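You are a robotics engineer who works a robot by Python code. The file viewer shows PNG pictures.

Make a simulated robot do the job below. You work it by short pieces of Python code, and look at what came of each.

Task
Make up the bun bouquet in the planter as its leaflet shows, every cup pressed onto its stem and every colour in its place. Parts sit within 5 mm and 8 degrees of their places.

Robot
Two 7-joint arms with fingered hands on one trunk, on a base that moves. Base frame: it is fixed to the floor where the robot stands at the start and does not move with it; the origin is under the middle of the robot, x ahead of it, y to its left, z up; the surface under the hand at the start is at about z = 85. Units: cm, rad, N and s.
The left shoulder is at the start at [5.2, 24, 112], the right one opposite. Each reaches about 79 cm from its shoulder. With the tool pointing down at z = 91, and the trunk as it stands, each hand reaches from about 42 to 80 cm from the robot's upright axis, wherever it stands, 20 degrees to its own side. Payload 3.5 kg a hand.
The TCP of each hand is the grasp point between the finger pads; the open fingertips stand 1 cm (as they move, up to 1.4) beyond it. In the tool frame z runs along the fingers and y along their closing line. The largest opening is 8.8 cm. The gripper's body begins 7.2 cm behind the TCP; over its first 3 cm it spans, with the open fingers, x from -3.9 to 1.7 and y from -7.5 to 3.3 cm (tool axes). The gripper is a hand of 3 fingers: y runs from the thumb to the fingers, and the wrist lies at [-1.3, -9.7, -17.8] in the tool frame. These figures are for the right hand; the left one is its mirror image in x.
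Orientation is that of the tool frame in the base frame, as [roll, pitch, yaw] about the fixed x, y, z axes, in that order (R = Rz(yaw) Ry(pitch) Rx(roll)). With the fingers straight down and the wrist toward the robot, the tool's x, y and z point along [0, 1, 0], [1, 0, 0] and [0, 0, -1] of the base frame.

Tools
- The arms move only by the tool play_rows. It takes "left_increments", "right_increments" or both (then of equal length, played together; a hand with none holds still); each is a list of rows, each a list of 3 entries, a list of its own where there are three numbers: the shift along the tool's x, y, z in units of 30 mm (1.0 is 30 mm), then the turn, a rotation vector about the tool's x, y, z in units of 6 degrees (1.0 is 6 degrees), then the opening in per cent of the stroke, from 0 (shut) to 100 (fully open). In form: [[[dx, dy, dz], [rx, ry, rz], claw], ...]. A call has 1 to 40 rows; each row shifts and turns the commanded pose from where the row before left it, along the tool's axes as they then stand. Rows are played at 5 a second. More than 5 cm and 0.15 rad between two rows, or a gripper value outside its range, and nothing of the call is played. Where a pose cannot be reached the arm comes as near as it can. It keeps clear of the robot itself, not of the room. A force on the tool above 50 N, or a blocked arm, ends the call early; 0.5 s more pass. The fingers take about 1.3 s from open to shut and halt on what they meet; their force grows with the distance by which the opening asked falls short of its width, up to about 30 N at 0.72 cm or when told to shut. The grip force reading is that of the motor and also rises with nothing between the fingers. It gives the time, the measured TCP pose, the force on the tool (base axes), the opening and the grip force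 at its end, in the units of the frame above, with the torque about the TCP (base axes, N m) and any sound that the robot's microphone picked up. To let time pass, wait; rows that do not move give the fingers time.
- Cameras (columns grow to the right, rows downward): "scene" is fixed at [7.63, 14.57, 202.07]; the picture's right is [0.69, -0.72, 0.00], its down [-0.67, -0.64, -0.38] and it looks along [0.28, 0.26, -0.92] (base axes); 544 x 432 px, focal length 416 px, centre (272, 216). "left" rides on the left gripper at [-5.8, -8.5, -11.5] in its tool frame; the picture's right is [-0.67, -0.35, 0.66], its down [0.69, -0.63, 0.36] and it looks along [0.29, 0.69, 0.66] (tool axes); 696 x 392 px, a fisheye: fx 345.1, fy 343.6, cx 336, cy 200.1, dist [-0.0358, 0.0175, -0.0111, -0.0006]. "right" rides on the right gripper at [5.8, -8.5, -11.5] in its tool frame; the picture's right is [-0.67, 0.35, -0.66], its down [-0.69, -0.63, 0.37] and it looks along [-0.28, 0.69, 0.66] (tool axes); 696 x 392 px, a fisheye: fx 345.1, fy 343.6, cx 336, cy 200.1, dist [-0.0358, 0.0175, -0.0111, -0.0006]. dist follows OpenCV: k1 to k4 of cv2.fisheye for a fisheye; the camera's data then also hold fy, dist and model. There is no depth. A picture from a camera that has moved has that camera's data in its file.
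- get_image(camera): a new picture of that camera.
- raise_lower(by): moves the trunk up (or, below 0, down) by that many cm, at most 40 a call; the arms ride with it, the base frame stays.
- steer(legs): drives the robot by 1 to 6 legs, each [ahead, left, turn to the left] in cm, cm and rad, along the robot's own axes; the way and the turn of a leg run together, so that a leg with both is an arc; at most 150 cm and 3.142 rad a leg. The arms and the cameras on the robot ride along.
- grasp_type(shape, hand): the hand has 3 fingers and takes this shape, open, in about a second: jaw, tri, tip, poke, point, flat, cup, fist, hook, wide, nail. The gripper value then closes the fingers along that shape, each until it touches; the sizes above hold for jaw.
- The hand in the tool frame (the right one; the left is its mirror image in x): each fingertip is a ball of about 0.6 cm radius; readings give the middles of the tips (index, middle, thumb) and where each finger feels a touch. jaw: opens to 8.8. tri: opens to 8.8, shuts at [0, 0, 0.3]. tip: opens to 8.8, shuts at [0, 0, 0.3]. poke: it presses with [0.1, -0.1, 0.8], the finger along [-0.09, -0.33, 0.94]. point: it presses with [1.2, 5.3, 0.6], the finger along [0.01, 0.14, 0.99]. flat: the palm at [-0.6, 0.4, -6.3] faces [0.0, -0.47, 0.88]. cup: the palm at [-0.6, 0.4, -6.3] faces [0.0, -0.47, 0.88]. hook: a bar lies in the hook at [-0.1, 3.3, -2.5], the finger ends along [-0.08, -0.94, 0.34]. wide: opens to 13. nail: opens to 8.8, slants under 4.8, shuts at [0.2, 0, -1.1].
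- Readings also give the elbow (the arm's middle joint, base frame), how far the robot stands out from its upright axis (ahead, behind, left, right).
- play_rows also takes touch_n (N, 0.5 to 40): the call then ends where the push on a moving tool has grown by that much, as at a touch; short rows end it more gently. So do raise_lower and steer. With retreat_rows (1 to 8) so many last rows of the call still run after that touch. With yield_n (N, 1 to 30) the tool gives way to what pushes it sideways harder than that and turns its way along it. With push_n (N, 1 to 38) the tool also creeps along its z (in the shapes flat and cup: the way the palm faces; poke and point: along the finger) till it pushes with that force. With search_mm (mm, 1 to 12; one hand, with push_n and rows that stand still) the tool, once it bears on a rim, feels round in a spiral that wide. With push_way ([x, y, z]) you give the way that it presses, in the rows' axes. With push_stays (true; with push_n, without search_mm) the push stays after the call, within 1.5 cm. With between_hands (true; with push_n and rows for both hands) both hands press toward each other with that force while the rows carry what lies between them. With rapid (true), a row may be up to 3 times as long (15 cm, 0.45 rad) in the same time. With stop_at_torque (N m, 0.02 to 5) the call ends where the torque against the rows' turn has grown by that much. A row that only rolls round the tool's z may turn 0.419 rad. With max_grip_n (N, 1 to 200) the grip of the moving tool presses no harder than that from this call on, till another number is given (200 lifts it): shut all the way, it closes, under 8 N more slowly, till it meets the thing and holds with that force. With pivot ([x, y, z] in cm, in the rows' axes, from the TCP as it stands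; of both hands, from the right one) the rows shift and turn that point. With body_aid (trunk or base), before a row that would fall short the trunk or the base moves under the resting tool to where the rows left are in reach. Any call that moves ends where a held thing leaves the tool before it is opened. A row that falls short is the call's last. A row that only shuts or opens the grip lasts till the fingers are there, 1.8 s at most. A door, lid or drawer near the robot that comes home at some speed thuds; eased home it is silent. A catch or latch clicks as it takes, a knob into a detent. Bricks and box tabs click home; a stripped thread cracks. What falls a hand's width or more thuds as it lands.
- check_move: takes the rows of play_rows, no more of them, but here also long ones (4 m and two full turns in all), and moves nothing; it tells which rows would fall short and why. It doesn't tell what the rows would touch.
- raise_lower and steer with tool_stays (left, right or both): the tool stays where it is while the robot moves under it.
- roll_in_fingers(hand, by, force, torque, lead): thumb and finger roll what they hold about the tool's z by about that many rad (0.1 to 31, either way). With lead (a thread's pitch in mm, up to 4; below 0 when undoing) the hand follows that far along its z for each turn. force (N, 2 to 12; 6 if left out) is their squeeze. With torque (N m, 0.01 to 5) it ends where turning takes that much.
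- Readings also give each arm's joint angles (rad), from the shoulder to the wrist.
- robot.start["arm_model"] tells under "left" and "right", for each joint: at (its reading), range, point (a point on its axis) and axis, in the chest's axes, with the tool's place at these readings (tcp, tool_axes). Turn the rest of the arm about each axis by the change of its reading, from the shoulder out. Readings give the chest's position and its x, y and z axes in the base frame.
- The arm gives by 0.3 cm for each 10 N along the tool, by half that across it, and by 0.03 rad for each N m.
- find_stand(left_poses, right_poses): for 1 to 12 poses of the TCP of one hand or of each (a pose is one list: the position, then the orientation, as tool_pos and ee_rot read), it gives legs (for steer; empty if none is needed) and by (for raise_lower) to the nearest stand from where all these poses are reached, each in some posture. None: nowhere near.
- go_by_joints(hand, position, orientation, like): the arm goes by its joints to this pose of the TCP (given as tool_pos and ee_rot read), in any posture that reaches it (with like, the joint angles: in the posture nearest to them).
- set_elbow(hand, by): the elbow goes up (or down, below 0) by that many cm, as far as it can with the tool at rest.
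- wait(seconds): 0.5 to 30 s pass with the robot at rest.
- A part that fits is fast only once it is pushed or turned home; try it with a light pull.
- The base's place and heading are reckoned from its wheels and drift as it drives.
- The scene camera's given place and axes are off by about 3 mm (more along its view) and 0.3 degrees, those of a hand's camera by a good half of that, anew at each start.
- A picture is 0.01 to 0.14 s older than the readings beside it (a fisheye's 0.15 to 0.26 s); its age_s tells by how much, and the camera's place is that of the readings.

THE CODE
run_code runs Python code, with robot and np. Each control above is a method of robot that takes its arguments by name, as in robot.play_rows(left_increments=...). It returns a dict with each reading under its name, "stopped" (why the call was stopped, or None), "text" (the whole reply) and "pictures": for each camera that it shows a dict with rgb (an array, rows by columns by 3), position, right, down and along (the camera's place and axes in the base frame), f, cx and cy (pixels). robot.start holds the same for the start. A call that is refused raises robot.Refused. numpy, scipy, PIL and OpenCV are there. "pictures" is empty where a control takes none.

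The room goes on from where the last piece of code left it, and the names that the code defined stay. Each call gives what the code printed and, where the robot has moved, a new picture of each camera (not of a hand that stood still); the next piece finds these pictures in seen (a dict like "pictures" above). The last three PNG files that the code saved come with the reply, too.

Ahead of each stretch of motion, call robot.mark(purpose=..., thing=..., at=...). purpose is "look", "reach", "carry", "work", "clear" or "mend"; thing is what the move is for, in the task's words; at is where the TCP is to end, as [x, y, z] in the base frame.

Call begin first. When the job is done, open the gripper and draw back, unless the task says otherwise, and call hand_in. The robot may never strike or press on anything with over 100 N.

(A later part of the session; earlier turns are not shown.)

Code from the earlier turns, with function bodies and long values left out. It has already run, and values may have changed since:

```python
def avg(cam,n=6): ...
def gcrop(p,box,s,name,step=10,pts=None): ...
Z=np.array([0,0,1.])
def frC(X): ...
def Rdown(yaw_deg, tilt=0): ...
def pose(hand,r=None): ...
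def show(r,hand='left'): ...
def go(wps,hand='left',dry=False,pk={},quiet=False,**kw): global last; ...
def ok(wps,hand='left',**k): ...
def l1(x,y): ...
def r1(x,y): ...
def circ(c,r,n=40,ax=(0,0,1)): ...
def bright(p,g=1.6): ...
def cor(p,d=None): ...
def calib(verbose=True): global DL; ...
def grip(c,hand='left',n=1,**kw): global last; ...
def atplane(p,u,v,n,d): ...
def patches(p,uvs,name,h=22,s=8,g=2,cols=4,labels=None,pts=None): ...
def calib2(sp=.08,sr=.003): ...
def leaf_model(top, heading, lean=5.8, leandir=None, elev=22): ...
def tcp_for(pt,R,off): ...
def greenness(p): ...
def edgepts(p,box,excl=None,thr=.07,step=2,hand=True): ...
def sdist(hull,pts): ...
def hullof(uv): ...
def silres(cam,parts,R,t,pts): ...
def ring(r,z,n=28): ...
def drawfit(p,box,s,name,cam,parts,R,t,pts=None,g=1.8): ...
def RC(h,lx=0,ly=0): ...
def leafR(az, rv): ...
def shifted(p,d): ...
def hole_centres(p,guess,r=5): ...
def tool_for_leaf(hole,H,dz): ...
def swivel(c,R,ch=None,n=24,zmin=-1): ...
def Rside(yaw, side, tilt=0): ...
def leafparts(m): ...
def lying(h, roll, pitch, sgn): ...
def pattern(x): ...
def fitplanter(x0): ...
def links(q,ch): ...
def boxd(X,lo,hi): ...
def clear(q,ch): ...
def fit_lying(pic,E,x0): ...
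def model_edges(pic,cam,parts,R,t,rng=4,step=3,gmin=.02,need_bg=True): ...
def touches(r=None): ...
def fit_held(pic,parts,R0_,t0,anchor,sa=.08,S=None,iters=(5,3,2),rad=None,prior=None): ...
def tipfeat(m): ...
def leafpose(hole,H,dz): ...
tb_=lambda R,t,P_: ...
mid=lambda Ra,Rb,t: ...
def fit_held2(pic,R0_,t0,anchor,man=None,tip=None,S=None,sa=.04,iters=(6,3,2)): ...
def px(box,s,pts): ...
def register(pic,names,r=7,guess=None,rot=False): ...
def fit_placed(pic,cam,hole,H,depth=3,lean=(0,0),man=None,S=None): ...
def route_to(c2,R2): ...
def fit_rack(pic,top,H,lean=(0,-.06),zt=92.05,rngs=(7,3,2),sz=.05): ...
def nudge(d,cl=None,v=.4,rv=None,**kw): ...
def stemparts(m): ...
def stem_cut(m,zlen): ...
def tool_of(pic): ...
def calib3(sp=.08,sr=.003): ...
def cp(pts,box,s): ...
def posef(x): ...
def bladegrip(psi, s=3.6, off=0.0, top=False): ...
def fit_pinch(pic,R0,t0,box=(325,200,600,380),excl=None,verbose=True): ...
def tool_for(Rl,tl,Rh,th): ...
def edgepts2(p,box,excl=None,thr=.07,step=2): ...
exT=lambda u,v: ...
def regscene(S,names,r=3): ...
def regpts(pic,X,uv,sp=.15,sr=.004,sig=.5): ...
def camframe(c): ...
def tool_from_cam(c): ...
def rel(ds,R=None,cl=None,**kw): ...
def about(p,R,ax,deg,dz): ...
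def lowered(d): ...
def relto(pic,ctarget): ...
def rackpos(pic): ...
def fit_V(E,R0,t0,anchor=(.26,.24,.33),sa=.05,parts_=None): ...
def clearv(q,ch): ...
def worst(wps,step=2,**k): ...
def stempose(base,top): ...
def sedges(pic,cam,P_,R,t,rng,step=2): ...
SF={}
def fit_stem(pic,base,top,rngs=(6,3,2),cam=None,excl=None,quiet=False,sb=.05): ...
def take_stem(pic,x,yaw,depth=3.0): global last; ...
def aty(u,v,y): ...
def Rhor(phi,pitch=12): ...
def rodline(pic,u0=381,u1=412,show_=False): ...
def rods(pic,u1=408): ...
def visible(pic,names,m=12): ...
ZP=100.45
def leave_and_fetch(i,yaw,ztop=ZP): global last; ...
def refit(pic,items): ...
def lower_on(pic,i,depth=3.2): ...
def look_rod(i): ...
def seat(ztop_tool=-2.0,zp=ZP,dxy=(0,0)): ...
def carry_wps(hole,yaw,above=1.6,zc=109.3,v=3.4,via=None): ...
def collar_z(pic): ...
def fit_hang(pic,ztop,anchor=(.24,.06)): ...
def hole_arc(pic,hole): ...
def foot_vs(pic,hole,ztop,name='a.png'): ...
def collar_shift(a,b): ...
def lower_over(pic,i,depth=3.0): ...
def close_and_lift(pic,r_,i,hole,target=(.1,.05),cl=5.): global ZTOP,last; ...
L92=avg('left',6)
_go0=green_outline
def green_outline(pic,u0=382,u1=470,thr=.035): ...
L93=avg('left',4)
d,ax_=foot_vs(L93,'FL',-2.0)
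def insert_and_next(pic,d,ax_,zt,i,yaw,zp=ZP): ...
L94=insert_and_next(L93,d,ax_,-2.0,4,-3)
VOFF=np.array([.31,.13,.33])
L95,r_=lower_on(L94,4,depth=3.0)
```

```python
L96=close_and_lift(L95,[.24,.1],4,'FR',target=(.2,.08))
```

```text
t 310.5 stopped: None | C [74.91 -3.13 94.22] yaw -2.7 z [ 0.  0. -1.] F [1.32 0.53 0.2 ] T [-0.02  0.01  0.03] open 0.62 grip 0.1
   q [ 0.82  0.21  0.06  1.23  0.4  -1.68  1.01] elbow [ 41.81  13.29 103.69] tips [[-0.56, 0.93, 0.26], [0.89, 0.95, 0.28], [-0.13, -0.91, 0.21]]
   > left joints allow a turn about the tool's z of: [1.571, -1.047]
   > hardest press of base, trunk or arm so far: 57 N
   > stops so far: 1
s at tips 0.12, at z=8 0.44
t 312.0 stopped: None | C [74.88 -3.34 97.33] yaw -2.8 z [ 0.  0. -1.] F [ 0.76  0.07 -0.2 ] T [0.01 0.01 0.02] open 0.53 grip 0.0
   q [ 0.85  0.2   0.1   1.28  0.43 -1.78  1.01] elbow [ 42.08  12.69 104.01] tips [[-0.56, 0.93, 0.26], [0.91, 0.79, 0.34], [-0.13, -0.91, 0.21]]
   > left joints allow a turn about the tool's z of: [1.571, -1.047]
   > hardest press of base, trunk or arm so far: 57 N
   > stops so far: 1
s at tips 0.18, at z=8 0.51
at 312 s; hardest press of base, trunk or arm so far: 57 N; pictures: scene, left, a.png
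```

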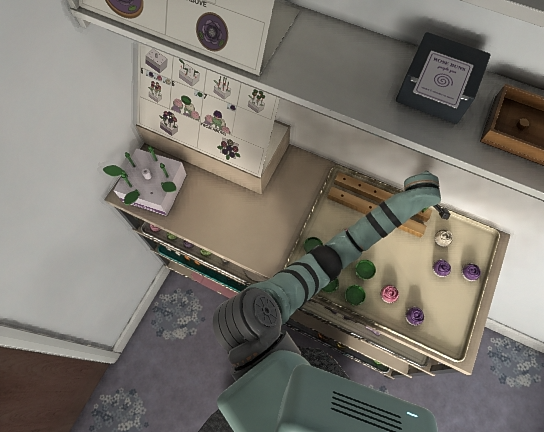

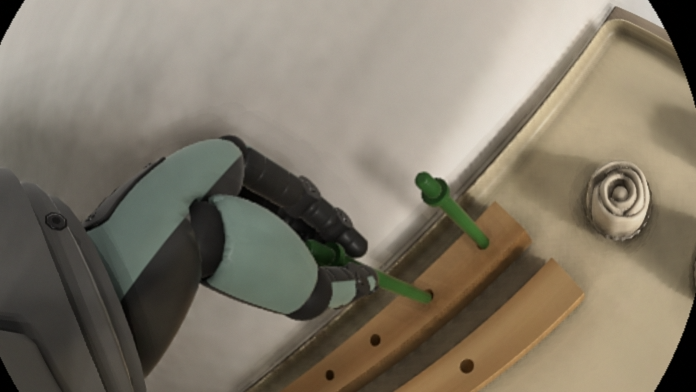

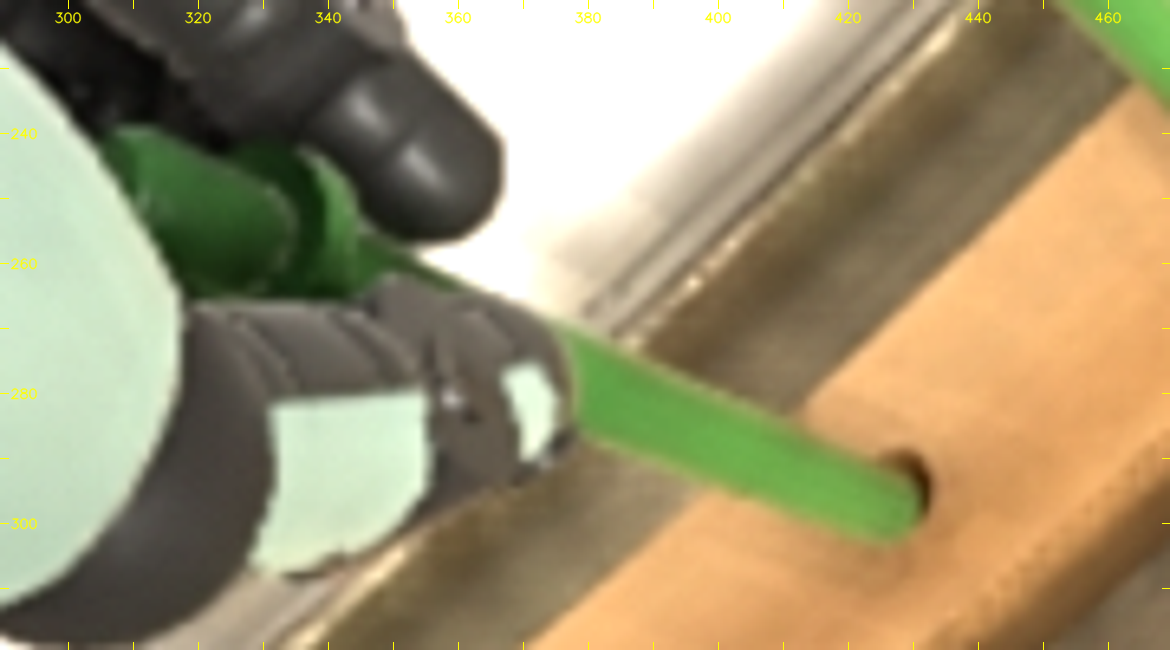

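```python
wp=carry_wps('FR',20,zc=109.3,via=[47,52,109.3]); o=worst(wp,blend=1.7)
go(wp,pk=dict(blend=1.7))
L97=avg('left',6); rods(L97,425); gcrop(bright(L97,1.5),(290,220,470,320),6.5,'b.png')
d,ax_=foot_vs(L97,'FR',-2.0)
```

```text
worst-case clearance 1.9 fore-shelf at [ 71.21   0.82 101.31]
t 319.4 stopped: None | C [ 44.07  65.72 103.91] yaw 19.8 z [-0.01 -0.   -1.  ] F [0.57 0.13 1.1 ] T [-0.02 -0.02  0.01] open 0.53 grip 0.0
   q [ 0.8   1.02  2.07  1.59  0.35 -2.38 -0.56] elbow [ 43.6   37.48 113.99] tips [[-0.56, 0.93, 0.26], [0.91, 0.79, 0.34], [-0.13, -0.91, 0.21]]
   > left joints allow a turn about the tool's z of: [1.222, -2.967]
   > hardest press of base, trunk or arm so far: 57 N
   > stops so far: 1
s at tips 0.16, at z=8 0.17
hole arc n 48 off [ 0.07 -0.03] r 0.422
foot in tool [0.33 0.14 9.5 ] tilt [-0.57  0.48] off [ 0.01 -0.01  0.21] n 132 rms 0.47
foot [44.09 65.92 94.33] to hole [ 0.05 -0.24 -1.37] axis [ 0.   -0.01  1.  ] tool [ 44.14  65.57 103.82] [ 44.07  65.72 103.91]
at 319 s; hardest press of base, trunk or arm so far: 57 N; pictures: scene, left, b.png, a.png
```

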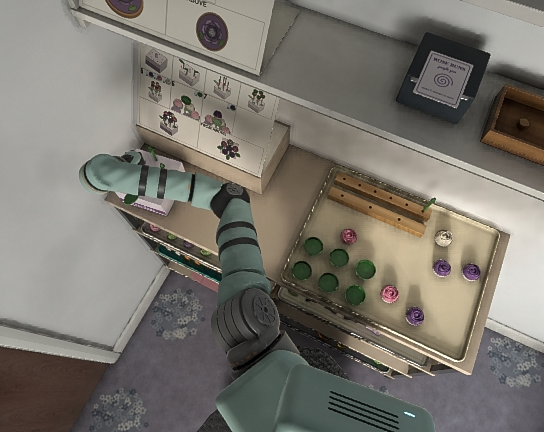

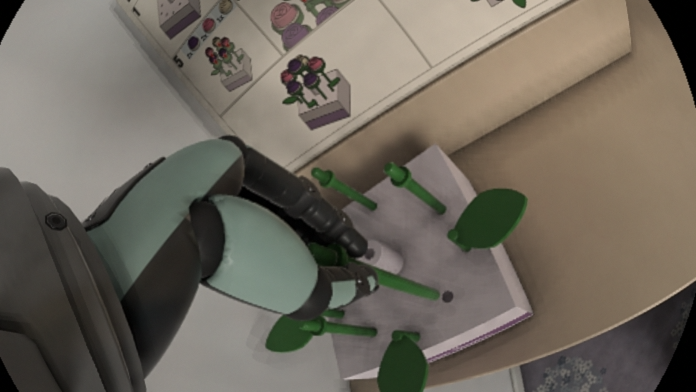

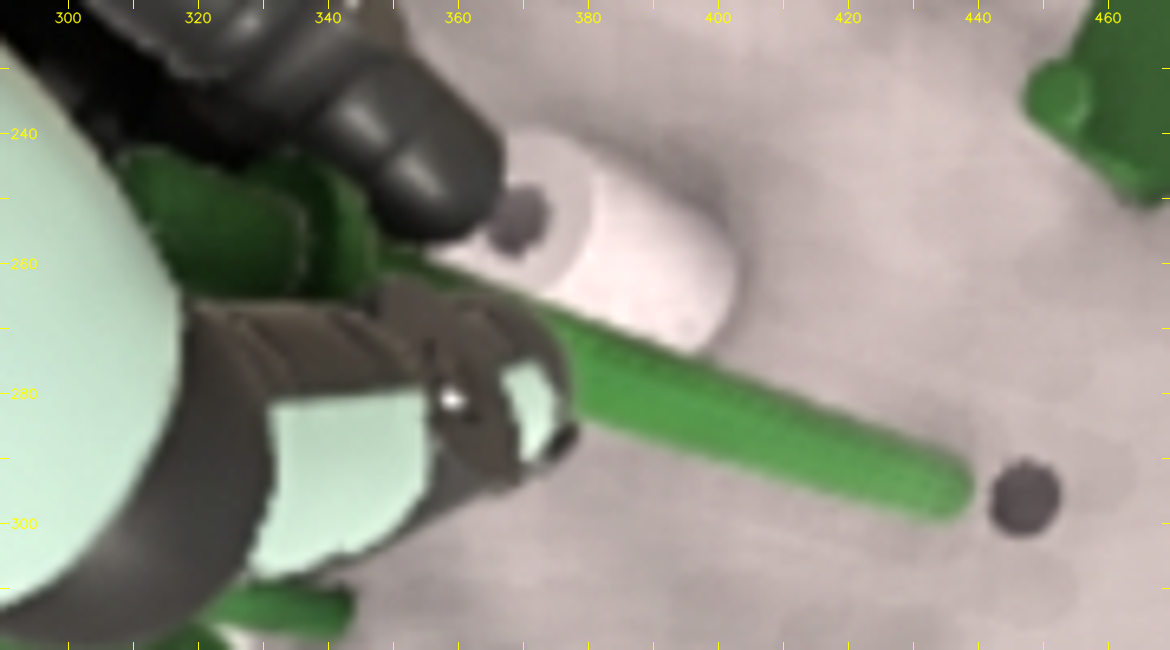

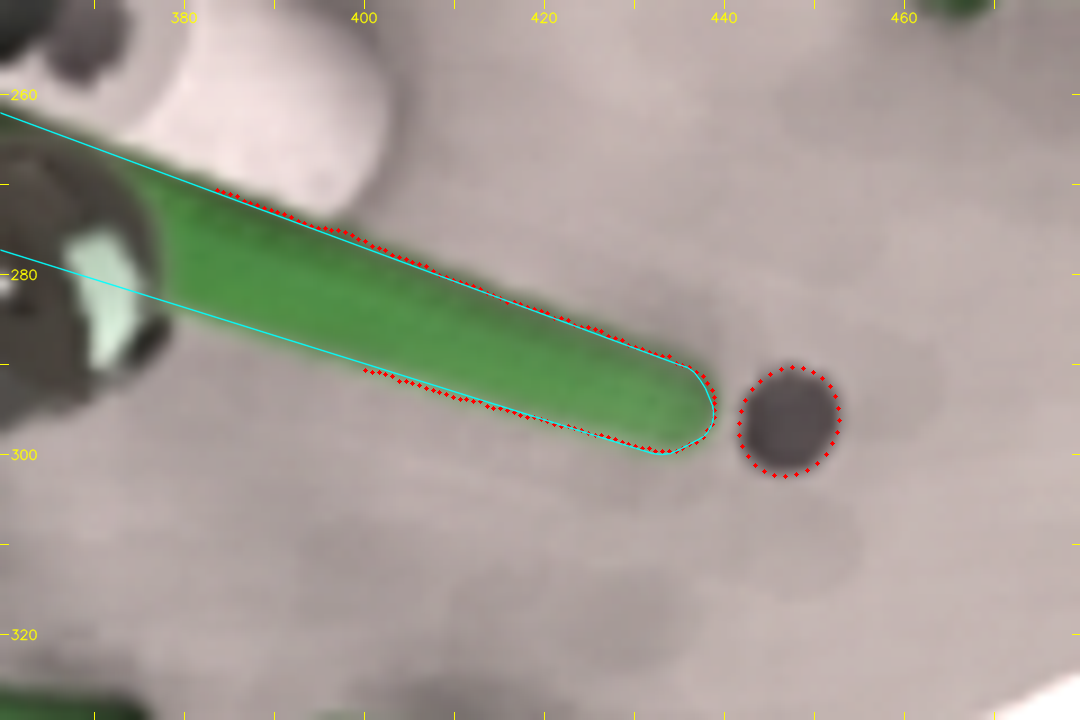

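```python
d,ax_=foot_vs(L97,'FR',-2.38)
robot.mark(purpose='work',thing='stem 5 into the front-right hole',at=[float(v) for v in pose('left')[0]-Z*6])
rel([(d[0],d[1],-.6,.4),(d[0],d[1],d[2]+.45,.4)])
L98=avg('left',4); d,ax_=foot_vs(L98,'FR',-2.38); print(collar_shift(L97,L98))
```

```text
hole arc n 48 off [ 0.07 -0.03] r 0.422
foot in tool [ 0.21 -0.02  9.12] tilt [ 0.45 -0.25] off [ 0.01 -0.01  0.15] n 132 rms 0.46
foot [43.98 65.76 94.71] to hole [ 0.16 -0.08 -1.75] axis [0.01 0.01 1.  ] tool [ 44.14  65.57 103.82] [ 44.07  65.72 103.91]
t 320.9 stopped: None | C [ 44.35  65.6  102.57] yaw 19.8 z [-0.01 -0.   -1.  ] F [0.25 0.13 0.2 ] T [-0.02 -0.02 -0.02] open 0.53 grip 0.1
   q [ 0.78  0.99  2.09  1.59  0.35 -2.35 -0.57] elbow [ 43.63  37.28 113.36] tips [[-0.56, 0.93, 0.26], [0.91, 0.79, 0.34], [-0.13, -0.91, 0.21]]
   > left joints allow a turn about the tool's z of: [1.222, -2.967]
   > hardest press of base, trunk or arm so far: 57 N
   > stops so far: 1
hole arc n 35 off [0.03 0.1 ] r 0.422
foot in tool [ 0.25 -0.05  9.12] tilt [0.71 0.1 ] off [-0.   -0.    0.02] n 131 rms 0.53
foot [44.07 65.92 93.41] to hole [ 0.03 -0.11 -0.46] axis [0.02 0.   1.  ] tool [ 44.29  65.7  102.53] [ 44.35  65.6  102.57]
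0.04215686274509804
at 321 s; hardest press of base, trunk or arm so far: 57 N; pictures: scene, left, a.png
```

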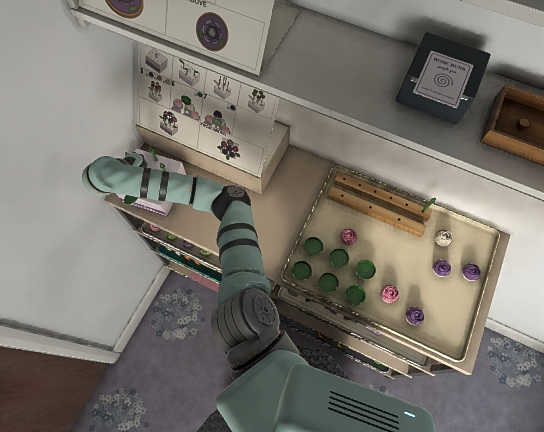

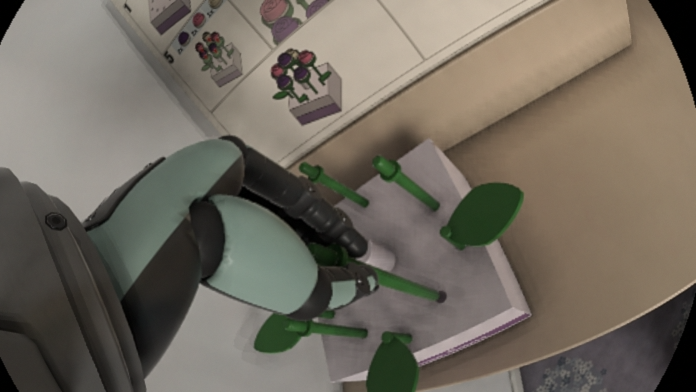

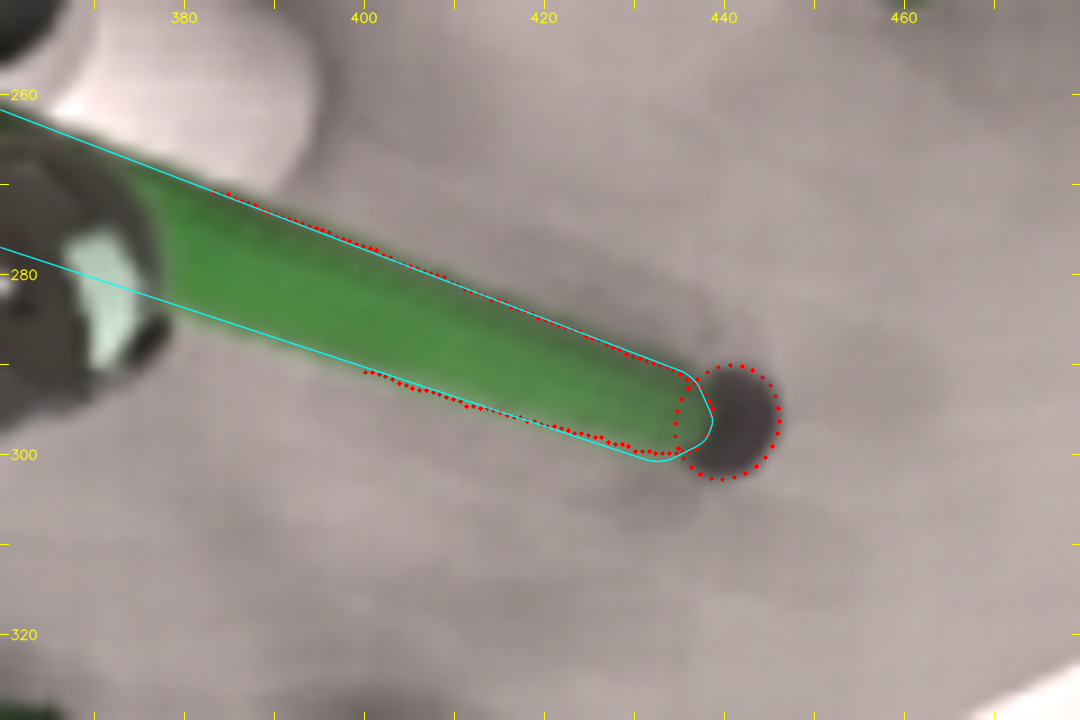

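```python
import inspect
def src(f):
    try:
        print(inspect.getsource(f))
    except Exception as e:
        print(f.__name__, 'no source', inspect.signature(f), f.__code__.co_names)
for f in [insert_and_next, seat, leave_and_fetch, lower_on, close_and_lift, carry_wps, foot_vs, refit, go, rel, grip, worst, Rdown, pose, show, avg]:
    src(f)
print(d, ax_)
```

```text
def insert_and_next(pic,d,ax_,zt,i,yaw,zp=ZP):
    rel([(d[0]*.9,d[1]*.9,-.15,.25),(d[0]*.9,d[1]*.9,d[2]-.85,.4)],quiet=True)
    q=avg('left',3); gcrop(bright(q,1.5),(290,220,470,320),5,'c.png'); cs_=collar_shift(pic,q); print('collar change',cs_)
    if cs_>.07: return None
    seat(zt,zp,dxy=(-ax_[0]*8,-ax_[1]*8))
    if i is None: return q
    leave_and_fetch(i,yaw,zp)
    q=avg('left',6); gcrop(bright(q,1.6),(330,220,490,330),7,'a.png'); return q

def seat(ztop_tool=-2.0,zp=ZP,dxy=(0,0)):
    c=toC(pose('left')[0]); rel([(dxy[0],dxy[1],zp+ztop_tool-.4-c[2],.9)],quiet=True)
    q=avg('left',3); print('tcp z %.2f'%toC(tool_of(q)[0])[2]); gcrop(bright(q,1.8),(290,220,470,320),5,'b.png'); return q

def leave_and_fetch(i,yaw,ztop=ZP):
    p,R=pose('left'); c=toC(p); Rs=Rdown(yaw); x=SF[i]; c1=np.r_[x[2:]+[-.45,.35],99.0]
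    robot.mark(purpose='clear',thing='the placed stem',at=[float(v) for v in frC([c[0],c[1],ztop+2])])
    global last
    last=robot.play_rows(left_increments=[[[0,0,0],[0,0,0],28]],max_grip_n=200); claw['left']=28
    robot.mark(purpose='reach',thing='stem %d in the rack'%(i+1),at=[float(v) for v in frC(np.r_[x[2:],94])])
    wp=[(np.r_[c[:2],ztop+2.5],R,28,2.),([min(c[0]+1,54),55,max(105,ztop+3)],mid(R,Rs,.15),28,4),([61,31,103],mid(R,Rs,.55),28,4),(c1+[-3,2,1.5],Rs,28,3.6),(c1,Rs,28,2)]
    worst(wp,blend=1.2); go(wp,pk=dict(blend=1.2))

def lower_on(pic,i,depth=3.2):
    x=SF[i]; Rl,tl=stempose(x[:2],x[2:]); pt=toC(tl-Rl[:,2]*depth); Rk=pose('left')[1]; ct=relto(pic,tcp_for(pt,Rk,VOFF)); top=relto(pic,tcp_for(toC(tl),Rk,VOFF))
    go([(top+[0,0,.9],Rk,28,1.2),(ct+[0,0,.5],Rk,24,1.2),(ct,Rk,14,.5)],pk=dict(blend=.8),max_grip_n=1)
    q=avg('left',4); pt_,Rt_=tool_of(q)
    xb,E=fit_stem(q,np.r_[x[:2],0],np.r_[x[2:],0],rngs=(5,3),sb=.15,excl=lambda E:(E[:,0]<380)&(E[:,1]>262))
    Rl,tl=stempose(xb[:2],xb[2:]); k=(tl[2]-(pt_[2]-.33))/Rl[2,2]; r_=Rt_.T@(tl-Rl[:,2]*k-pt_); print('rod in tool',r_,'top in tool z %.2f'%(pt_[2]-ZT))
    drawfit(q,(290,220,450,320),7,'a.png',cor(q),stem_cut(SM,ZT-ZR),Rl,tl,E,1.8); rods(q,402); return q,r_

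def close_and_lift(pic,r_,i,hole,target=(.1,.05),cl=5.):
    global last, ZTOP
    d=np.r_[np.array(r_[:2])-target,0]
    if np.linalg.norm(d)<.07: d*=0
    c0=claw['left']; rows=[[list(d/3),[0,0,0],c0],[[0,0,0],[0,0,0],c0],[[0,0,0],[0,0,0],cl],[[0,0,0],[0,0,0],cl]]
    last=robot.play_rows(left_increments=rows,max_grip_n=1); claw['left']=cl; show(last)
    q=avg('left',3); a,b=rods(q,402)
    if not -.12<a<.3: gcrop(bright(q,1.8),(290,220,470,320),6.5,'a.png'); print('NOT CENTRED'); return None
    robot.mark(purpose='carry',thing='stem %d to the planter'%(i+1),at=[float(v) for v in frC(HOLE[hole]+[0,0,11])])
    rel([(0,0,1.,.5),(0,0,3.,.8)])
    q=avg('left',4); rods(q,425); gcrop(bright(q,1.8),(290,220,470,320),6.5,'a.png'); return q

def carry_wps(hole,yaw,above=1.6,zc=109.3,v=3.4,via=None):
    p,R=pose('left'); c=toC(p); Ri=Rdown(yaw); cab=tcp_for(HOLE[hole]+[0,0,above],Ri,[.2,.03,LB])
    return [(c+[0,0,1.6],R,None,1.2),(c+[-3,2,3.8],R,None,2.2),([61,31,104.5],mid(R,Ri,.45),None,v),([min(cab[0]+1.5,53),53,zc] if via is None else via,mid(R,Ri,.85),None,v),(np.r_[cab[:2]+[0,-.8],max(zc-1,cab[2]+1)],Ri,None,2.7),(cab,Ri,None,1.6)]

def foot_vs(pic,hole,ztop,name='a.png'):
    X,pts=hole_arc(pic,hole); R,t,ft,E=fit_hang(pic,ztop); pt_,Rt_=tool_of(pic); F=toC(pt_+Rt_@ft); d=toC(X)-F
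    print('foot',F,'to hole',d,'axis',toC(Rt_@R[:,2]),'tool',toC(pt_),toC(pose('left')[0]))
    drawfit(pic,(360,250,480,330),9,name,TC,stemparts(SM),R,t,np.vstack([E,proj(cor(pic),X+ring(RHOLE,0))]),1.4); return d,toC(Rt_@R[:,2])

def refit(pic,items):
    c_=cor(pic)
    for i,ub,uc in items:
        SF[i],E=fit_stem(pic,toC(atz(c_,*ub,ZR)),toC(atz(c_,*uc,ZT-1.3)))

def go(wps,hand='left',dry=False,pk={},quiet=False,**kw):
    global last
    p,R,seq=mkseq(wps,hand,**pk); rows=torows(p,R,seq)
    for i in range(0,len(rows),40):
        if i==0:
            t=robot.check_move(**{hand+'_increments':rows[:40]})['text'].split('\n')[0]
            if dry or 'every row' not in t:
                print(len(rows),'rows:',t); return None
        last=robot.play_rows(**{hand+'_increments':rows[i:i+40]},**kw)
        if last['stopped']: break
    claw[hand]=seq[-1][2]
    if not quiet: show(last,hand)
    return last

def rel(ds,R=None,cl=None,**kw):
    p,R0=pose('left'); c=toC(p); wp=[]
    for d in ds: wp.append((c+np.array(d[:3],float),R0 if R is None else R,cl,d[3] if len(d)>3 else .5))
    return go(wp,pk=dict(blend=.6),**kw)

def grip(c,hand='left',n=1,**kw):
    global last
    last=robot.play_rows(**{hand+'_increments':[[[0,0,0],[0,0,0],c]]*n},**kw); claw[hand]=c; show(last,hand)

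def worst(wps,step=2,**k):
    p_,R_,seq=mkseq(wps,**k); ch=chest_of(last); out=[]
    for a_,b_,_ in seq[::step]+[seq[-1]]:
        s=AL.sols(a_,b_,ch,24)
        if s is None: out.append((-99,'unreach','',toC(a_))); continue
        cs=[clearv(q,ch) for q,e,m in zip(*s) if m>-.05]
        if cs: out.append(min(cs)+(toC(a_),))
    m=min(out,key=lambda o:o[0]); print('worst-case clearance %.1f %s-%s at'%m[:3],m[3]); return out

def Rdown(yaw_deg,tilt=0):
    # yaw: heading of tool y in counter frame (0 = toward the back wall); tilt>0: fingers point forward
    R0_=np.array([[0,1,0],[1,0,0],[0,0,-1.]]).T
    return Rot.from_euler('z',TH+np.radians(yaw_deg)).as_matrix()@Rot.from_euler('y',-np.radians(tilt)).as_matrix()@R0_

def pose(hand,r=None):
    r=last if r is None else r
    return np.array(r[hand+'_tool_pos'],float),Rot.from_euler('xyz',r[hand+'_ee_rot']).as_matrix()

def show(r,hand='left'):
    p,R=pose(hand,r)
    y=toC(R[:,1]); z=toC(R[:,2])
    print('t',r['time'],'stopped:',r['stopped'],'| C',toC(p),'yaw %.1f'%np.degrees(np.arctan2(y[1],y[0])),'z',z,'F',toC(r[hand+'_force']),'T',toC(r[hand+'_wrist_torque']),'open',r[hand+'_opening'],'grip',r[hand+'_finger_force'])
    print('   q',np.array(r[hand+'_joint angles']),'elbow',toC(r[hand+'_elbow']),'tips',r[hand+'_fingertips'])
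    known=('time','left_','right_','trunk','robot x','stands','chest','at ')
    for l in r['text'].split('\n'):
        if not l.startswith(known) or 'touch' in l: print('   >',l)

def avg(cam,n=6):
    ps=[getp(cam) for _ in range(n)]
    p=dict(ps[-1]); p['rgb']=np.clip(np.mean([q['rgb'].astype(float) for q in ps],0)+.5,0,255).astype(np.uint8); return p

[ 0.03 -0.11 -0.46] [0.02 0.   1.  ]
at 321 s; hardest press of base, trunk or arm so far: 57 N; pictures: none, as the robot has not moved
```

```python
robot.mark(purpose='carry',thing='stem 5 into the front-right hole',at=[float(v) for v in frC([44.38,65.5,97.7])])
L99=insert_and_next(L98,d,ax_,-2.38,5,-5)
```

```text
collar change 0.047058823529411764
tcp z 97.43
worst-case clearance 2.3 fore-shelf at [ 70.96  -1.1  100.8 ]
t 331.0 stopped: None | C [75.62 -7.53 99.32] yaw -4.8 z [ 0.01  0.   -1.  ] F [-0.1   0.35 -0.3 ] T [ 0.03  0.   -0.03] open 2.44 grip 0.0
   q [ 0.98  0.18  0.06  1.14  0.41 -1.75  1.03] elbow [ 43.52  10.33 107.14] tips [[-0.5, 1.75, 0.37], [0.91, 1.82, 0.2], [-0.01, -1.9, 0.19]]
   > left joints allow a turn about the tool's z of: [1.396, -0.873]
   > hardest press of base, trunk or arm so far: 57 N
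   > stops so far: 1
at 331 s; hardest press of base, trunk or arm so far: 57 N; pictures: scene, left, c.png, b.png, a.png
```

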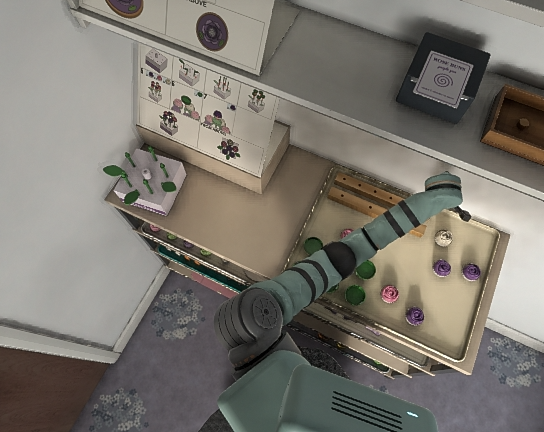

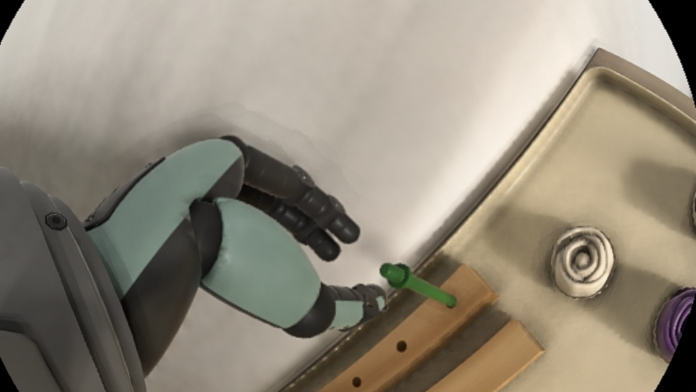

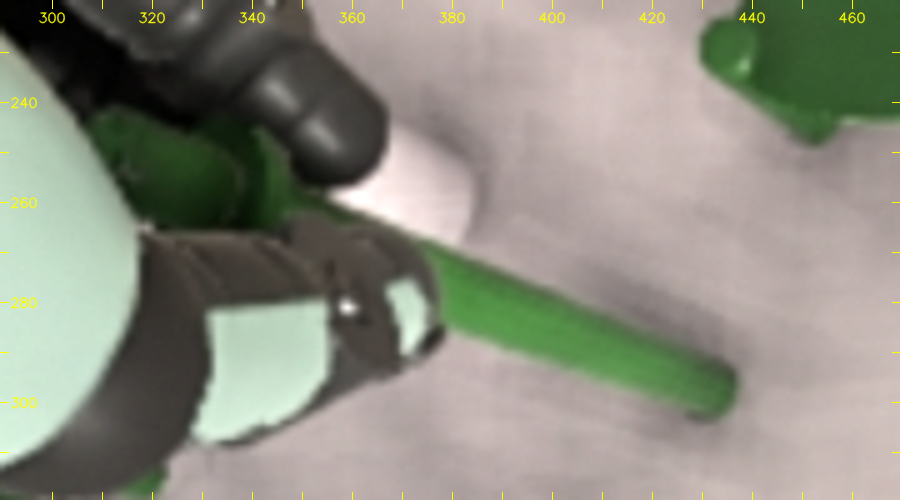

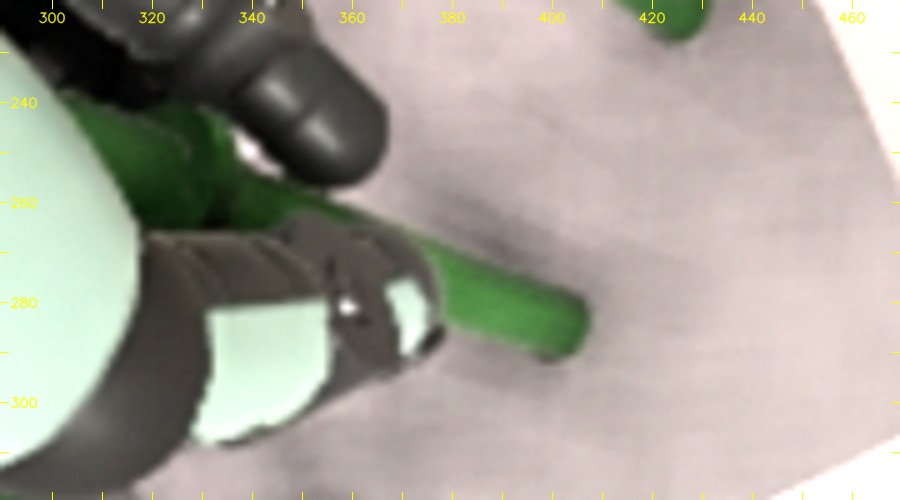

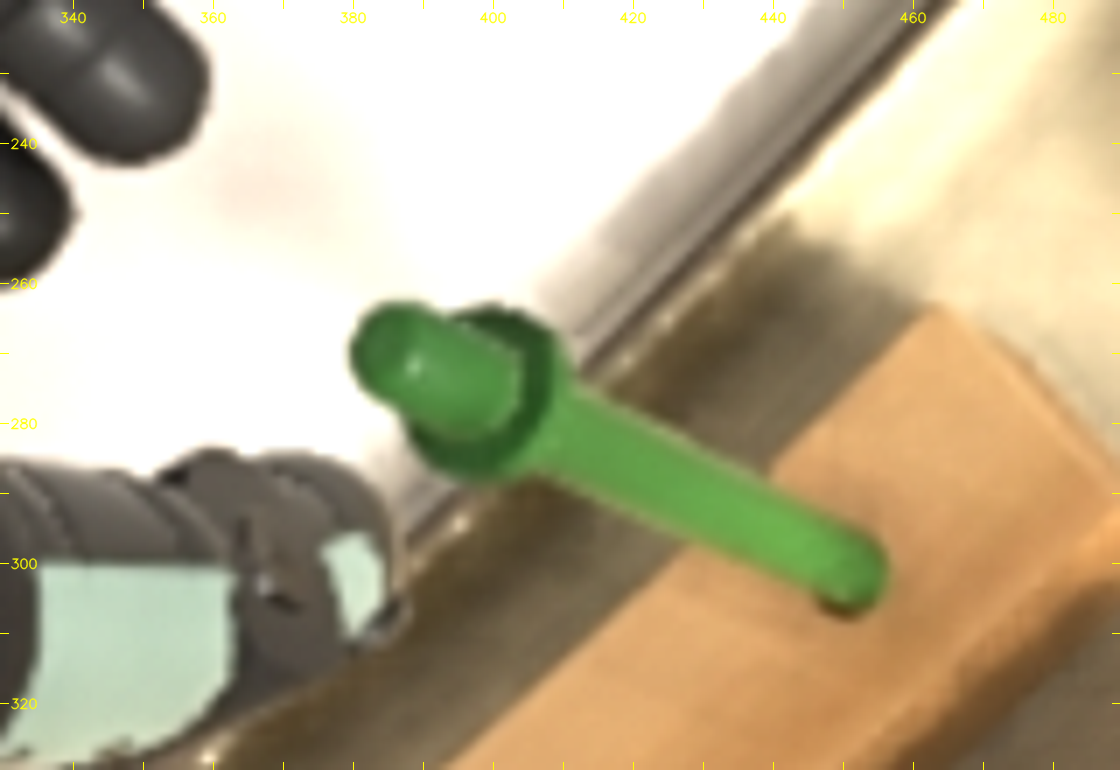

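```python
print(SF[5]); refit(L99,[(5,(450.5,300.5),(398,276))]); print(SF[5], VOFF)
robot.mark(purpose='reach',thing='the last stem in the rack',at=[float(v) for v in frC(np.r_[SF[5][2:],94.2])])
q,r_=lower_on(L99,5,depth=3.0)
```

```text
[75.31 -7.5  75.77 -7.86]
base [75.38 -7.56] top [75.67 -7.92] n 56 rms 0.94
[75.38 -7.56 75.67 -7.92] [0.31 0.13 0.33]
t 332.7 stopped: None | C [75.33 -8.02 94.36] yaw -4.8 z [ 0.01  0.   -1.  ] F [0.47 0.17 0.5 ] T [-0.    0.03 -0.01] open 1.63 grip 0.1
   q [ 0.92  0.19 -0.03  1.07  0.38 -1.59  1.04] elbow [ 42.93  11.11 105.95] tips [[-0.51, 1.39, 0.31], [0.9, 1.43, 0.28], [0.05, -1.52, 0.25]]
   > left joints allow a turn about the tool's z of: [1.222, -0.698]
   > hardest press of base, trunk or arm so far: 57 N
   > stops so far: 1
base [75.15 -7.59] top [75.52 -7.95] n 54 rms 1.08
rod in tool [0.03 0.1  0.33] top in tool z -2.71
s at tips -0.05, at z=8 0.41
at 333 s; hardest press of base, trunk or arm so far: 57 N; pictures: scene, left, a.png
```

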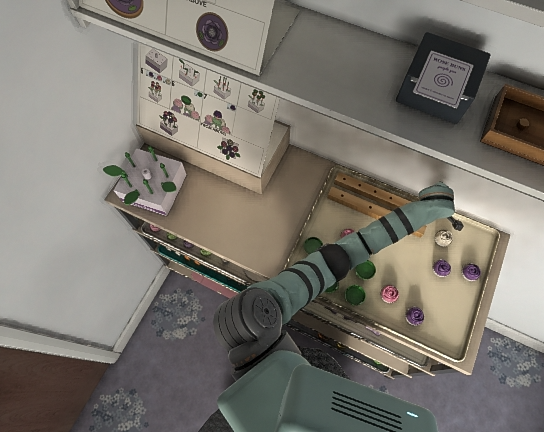

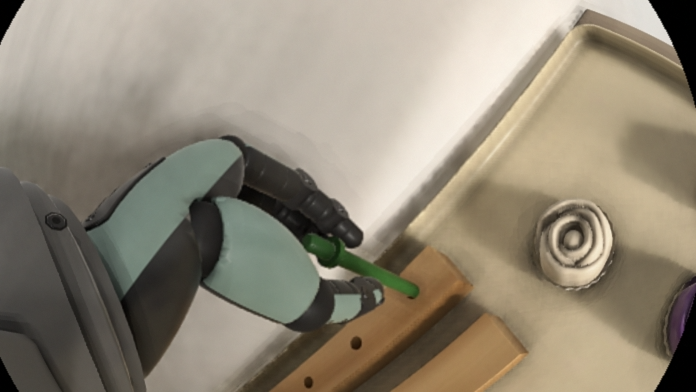

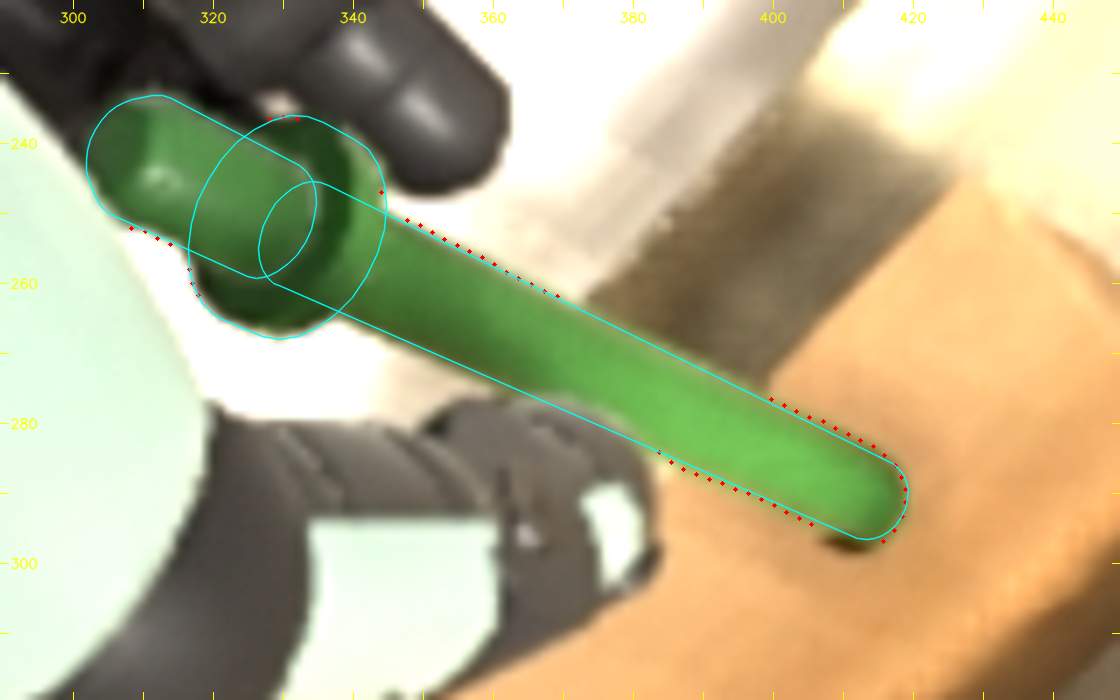

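```python
L100=close_and_lift(q,r_,5,'C',target=(.2,.08))
```

```text
t 334.4 stopped: None | C [75.31 -8.15 94.27] yaw -4.8 z [ 0.01  0.   -1.  ] F [-0.28 -0.23  1.1 ] T [ 0.01  0.03 -0.01] open 0.49 grip 0.0
   q [ 0.93  0.19 -0.03  1.06  0.38 -1.59  1.04] elbow [ 42.98  11.03 105.86] tips [[-0.48, 0.82, 0.35], [0.9, 0.84, 0.25], [0.09, -1.02, 0.2]]
   > left joints allow a turn about the tool's z of: [1.222, -0.698]
   > hardest press of base, trunk or arm so far: 57 N
   > stops so far: 1
s at tips 0.15, at z=8 0.56
t 336.1 stopped: None | C [75.44 -8.24 97.4 ] yaw -4.8 z [ 0.01  0.   -1.  ] F [0.02 0.73 0.  ] T [-0.02 -0.04  0.01] open 0.47 grip 0.1
   q [ 0.96  0.18  0.01  1.1   0.4  -1.68  1.05] elbow [ 43.31  10.2  106.95] tips [[-0.48, 0.82, 0.35], [0.9, 0.84, 0.25], [0.02, -0.86, 0.22]]
   > left joints allow a turn about the tool's z of: [1.396, -0.873]
   > hardest press of base, trunk or arm so far: 57 N
   > stops so far: 1
s at tips 0.16, at z=8 0.52
at 336 s; hardest press of base, trunk or arm so far: 57 N; pictures: scene, left, a.png
```

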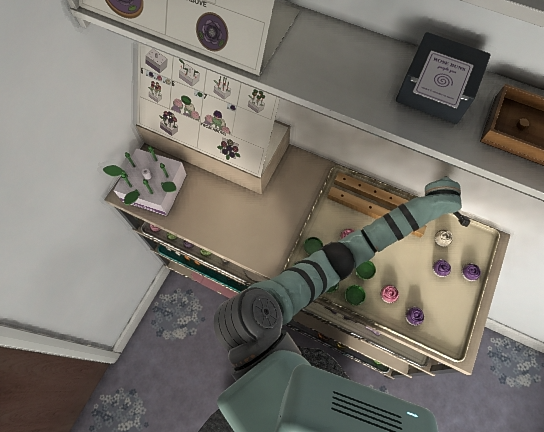

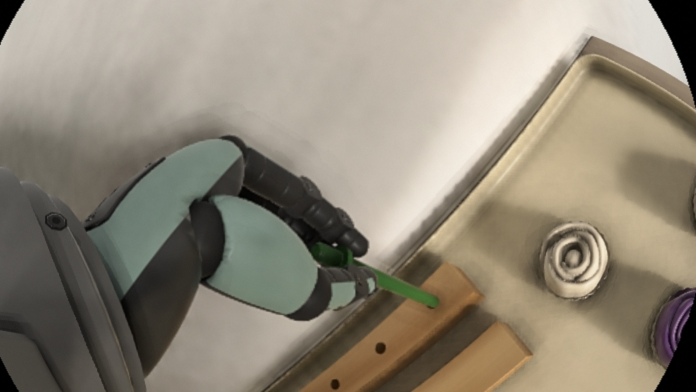

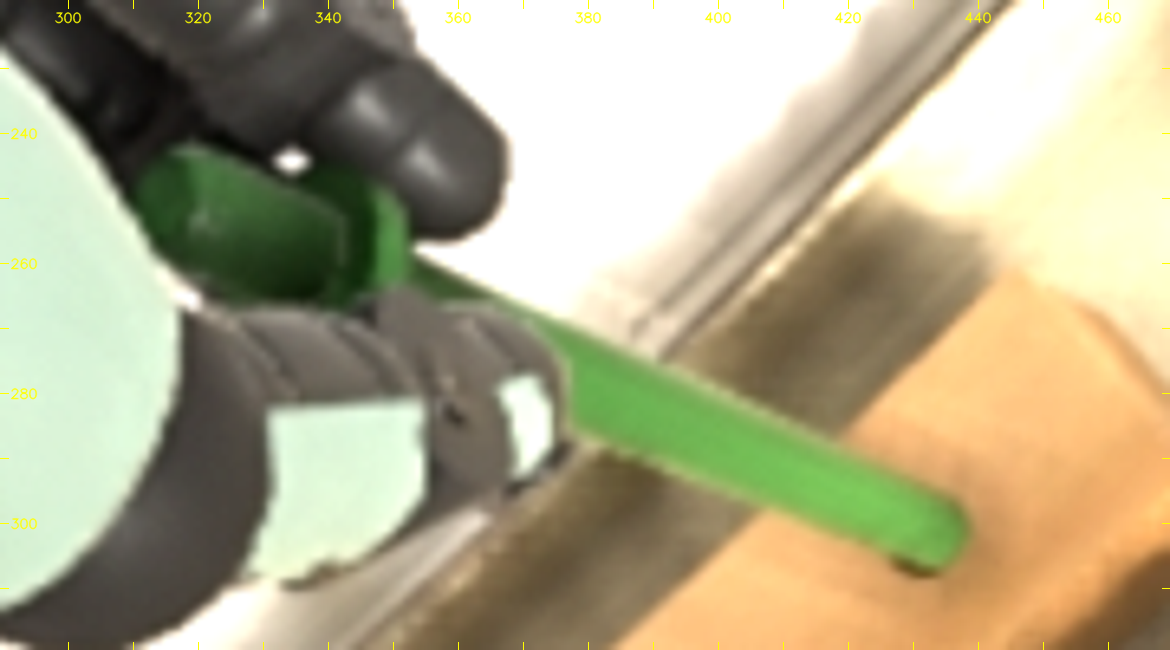

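```python
wp=carry_wps('C',20,zc=111.3,via=[49.5,54,111.0])
for w in wp: print(w[0])
worst(wp,blend=1.7)
go(wp,pk=dict(blend=1.7))
L101=avg('left',6); gcrop(bright(L101,1.8),(290,220,470,320),6.5,'a.png')
```

```text
[75.44 -8.24 99.  ]
[ 72.44  -6.24 101.2 ]
[61, 31, 104.5]
[49.5, 54, 111.0]
[ 48.28  68.62 110.3 ]
[ 48.28  69.42 107.08]
worst-case clearance 2.2 fore-shelf at [ 71.88  -4.2  101.32]
t 343.8 stopped: None | C [ 48.33  69.36 107.06] yaw 19.7 z [ 0.  0. -1.] F [ 0.49 -0.78  0.  ] T [ 0.03 -0.01 -0.01] open 0.47 grip 0.0
   q [ 0.68  1.11  1.97  1.32  0.42 -2.28 -0.38] elbow [ 41.18  40.68 114.93] tips [[-0.49, 0.84, 0.47], [0.9, 0.84, 0.25], [0.02, -0.86, 0.22]]
   > left joints allow a turn about the tool's z of: [0.873, -2.443]
   > hardest press of base, trunk or arm so far: 57 N
   > stops so far: 1
at 344 s; hardest press of base, trunk or arm so far: 57 N; pictures: scene, left, a.png
```

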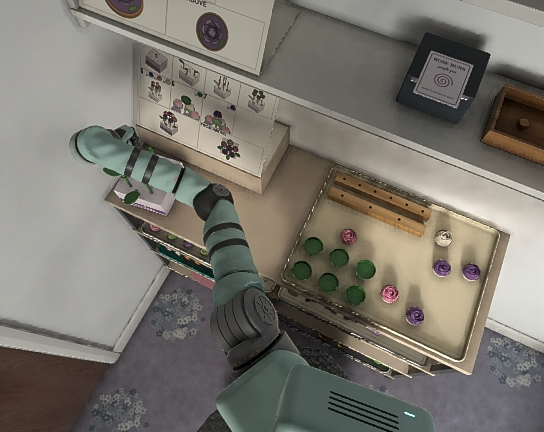

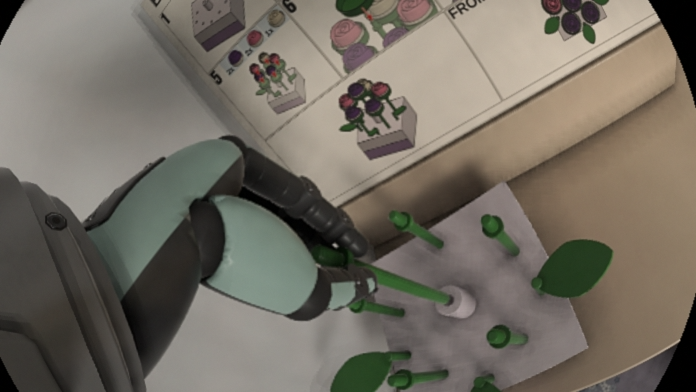

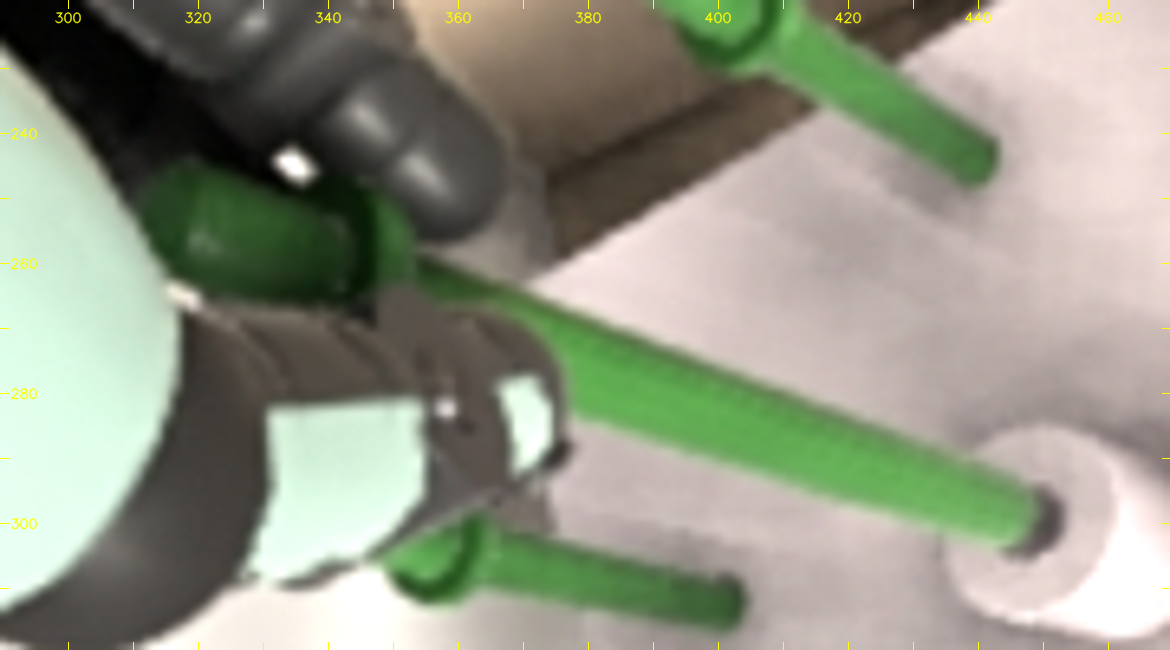

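```python
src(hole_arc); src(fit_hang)
d,ax_=foot_vs(L101,'C',-2.0)
from PIL import Image
Image.fromarray(bright(L101,1.6)['rgb'] if isinstance(bright(L101,1.6),dict) else bright(L101,1.6)).resize((1392,784),Image.LANCZOS).save('b.png')
```

```text
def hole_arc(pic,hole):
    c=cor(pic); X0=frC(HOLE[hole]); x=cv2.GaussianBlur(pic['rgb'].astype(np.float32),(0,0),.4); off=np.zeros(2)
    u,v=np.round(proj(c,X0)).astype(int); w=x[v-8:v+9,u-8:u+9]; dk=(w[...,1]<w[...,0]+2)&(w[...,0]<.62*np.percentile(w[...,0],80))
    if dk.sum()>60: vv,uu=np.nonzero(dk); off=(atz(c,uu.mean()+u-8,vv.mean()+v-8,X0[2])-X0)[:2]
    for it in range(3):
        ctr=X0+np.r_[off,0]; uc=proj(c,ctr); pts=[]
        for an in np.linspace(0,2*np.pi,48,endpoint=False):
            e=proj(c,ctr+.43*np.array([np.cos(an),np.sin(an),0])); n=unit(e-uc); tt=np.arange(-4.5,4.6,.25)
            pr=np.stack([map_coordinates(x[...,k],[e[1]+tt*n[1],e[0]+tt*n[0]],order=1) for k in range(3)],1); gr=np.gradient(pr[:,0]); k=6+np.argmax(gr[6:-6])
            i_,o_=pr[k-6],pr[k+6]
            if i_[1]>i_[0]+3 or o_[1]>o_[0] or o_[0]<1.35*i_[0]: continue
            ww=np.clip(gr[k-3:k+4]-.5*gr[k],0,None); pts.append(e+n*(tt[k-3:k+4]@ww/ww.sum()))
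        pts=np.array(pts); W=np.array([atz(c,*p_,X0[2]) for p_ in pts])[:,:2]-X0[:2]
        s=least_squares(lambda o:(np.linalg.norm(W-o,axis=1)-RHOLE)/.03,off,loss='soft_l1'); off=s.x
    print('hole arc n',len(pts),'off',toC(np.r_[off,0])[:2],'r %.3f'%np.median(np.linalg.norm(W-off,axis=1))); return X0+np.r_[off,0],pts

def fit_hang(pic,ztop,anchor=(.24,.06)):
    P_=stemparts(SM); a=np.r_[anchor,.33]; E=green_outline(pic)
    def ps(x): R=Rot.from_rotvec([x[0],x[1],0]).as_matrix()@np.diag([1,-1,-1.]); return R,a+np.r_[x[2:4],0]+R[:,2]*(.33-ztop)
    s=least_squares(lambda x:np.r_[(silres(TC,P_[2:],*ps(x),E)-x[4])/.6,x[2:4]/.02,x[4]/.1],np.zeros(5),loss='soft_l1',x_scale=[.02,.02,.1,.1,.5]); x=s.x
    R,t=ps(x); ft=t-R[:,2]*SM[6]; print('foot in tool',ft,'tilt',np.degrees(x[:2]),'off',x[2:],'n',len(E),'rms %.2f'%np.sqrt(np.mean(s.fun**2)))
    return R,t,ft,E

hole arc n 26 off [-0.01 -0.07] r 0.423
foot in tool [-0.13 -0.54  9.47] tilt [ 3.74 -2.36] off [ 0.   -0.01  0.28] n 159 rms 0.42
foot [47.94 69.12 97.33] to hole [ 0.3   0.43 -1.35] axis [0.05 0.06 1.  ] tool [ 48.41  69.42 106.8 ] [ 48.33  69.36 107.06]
at 344 s; hardest press of base, trunk or arm so far: 57 N; pictures: a.png, b.png
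```

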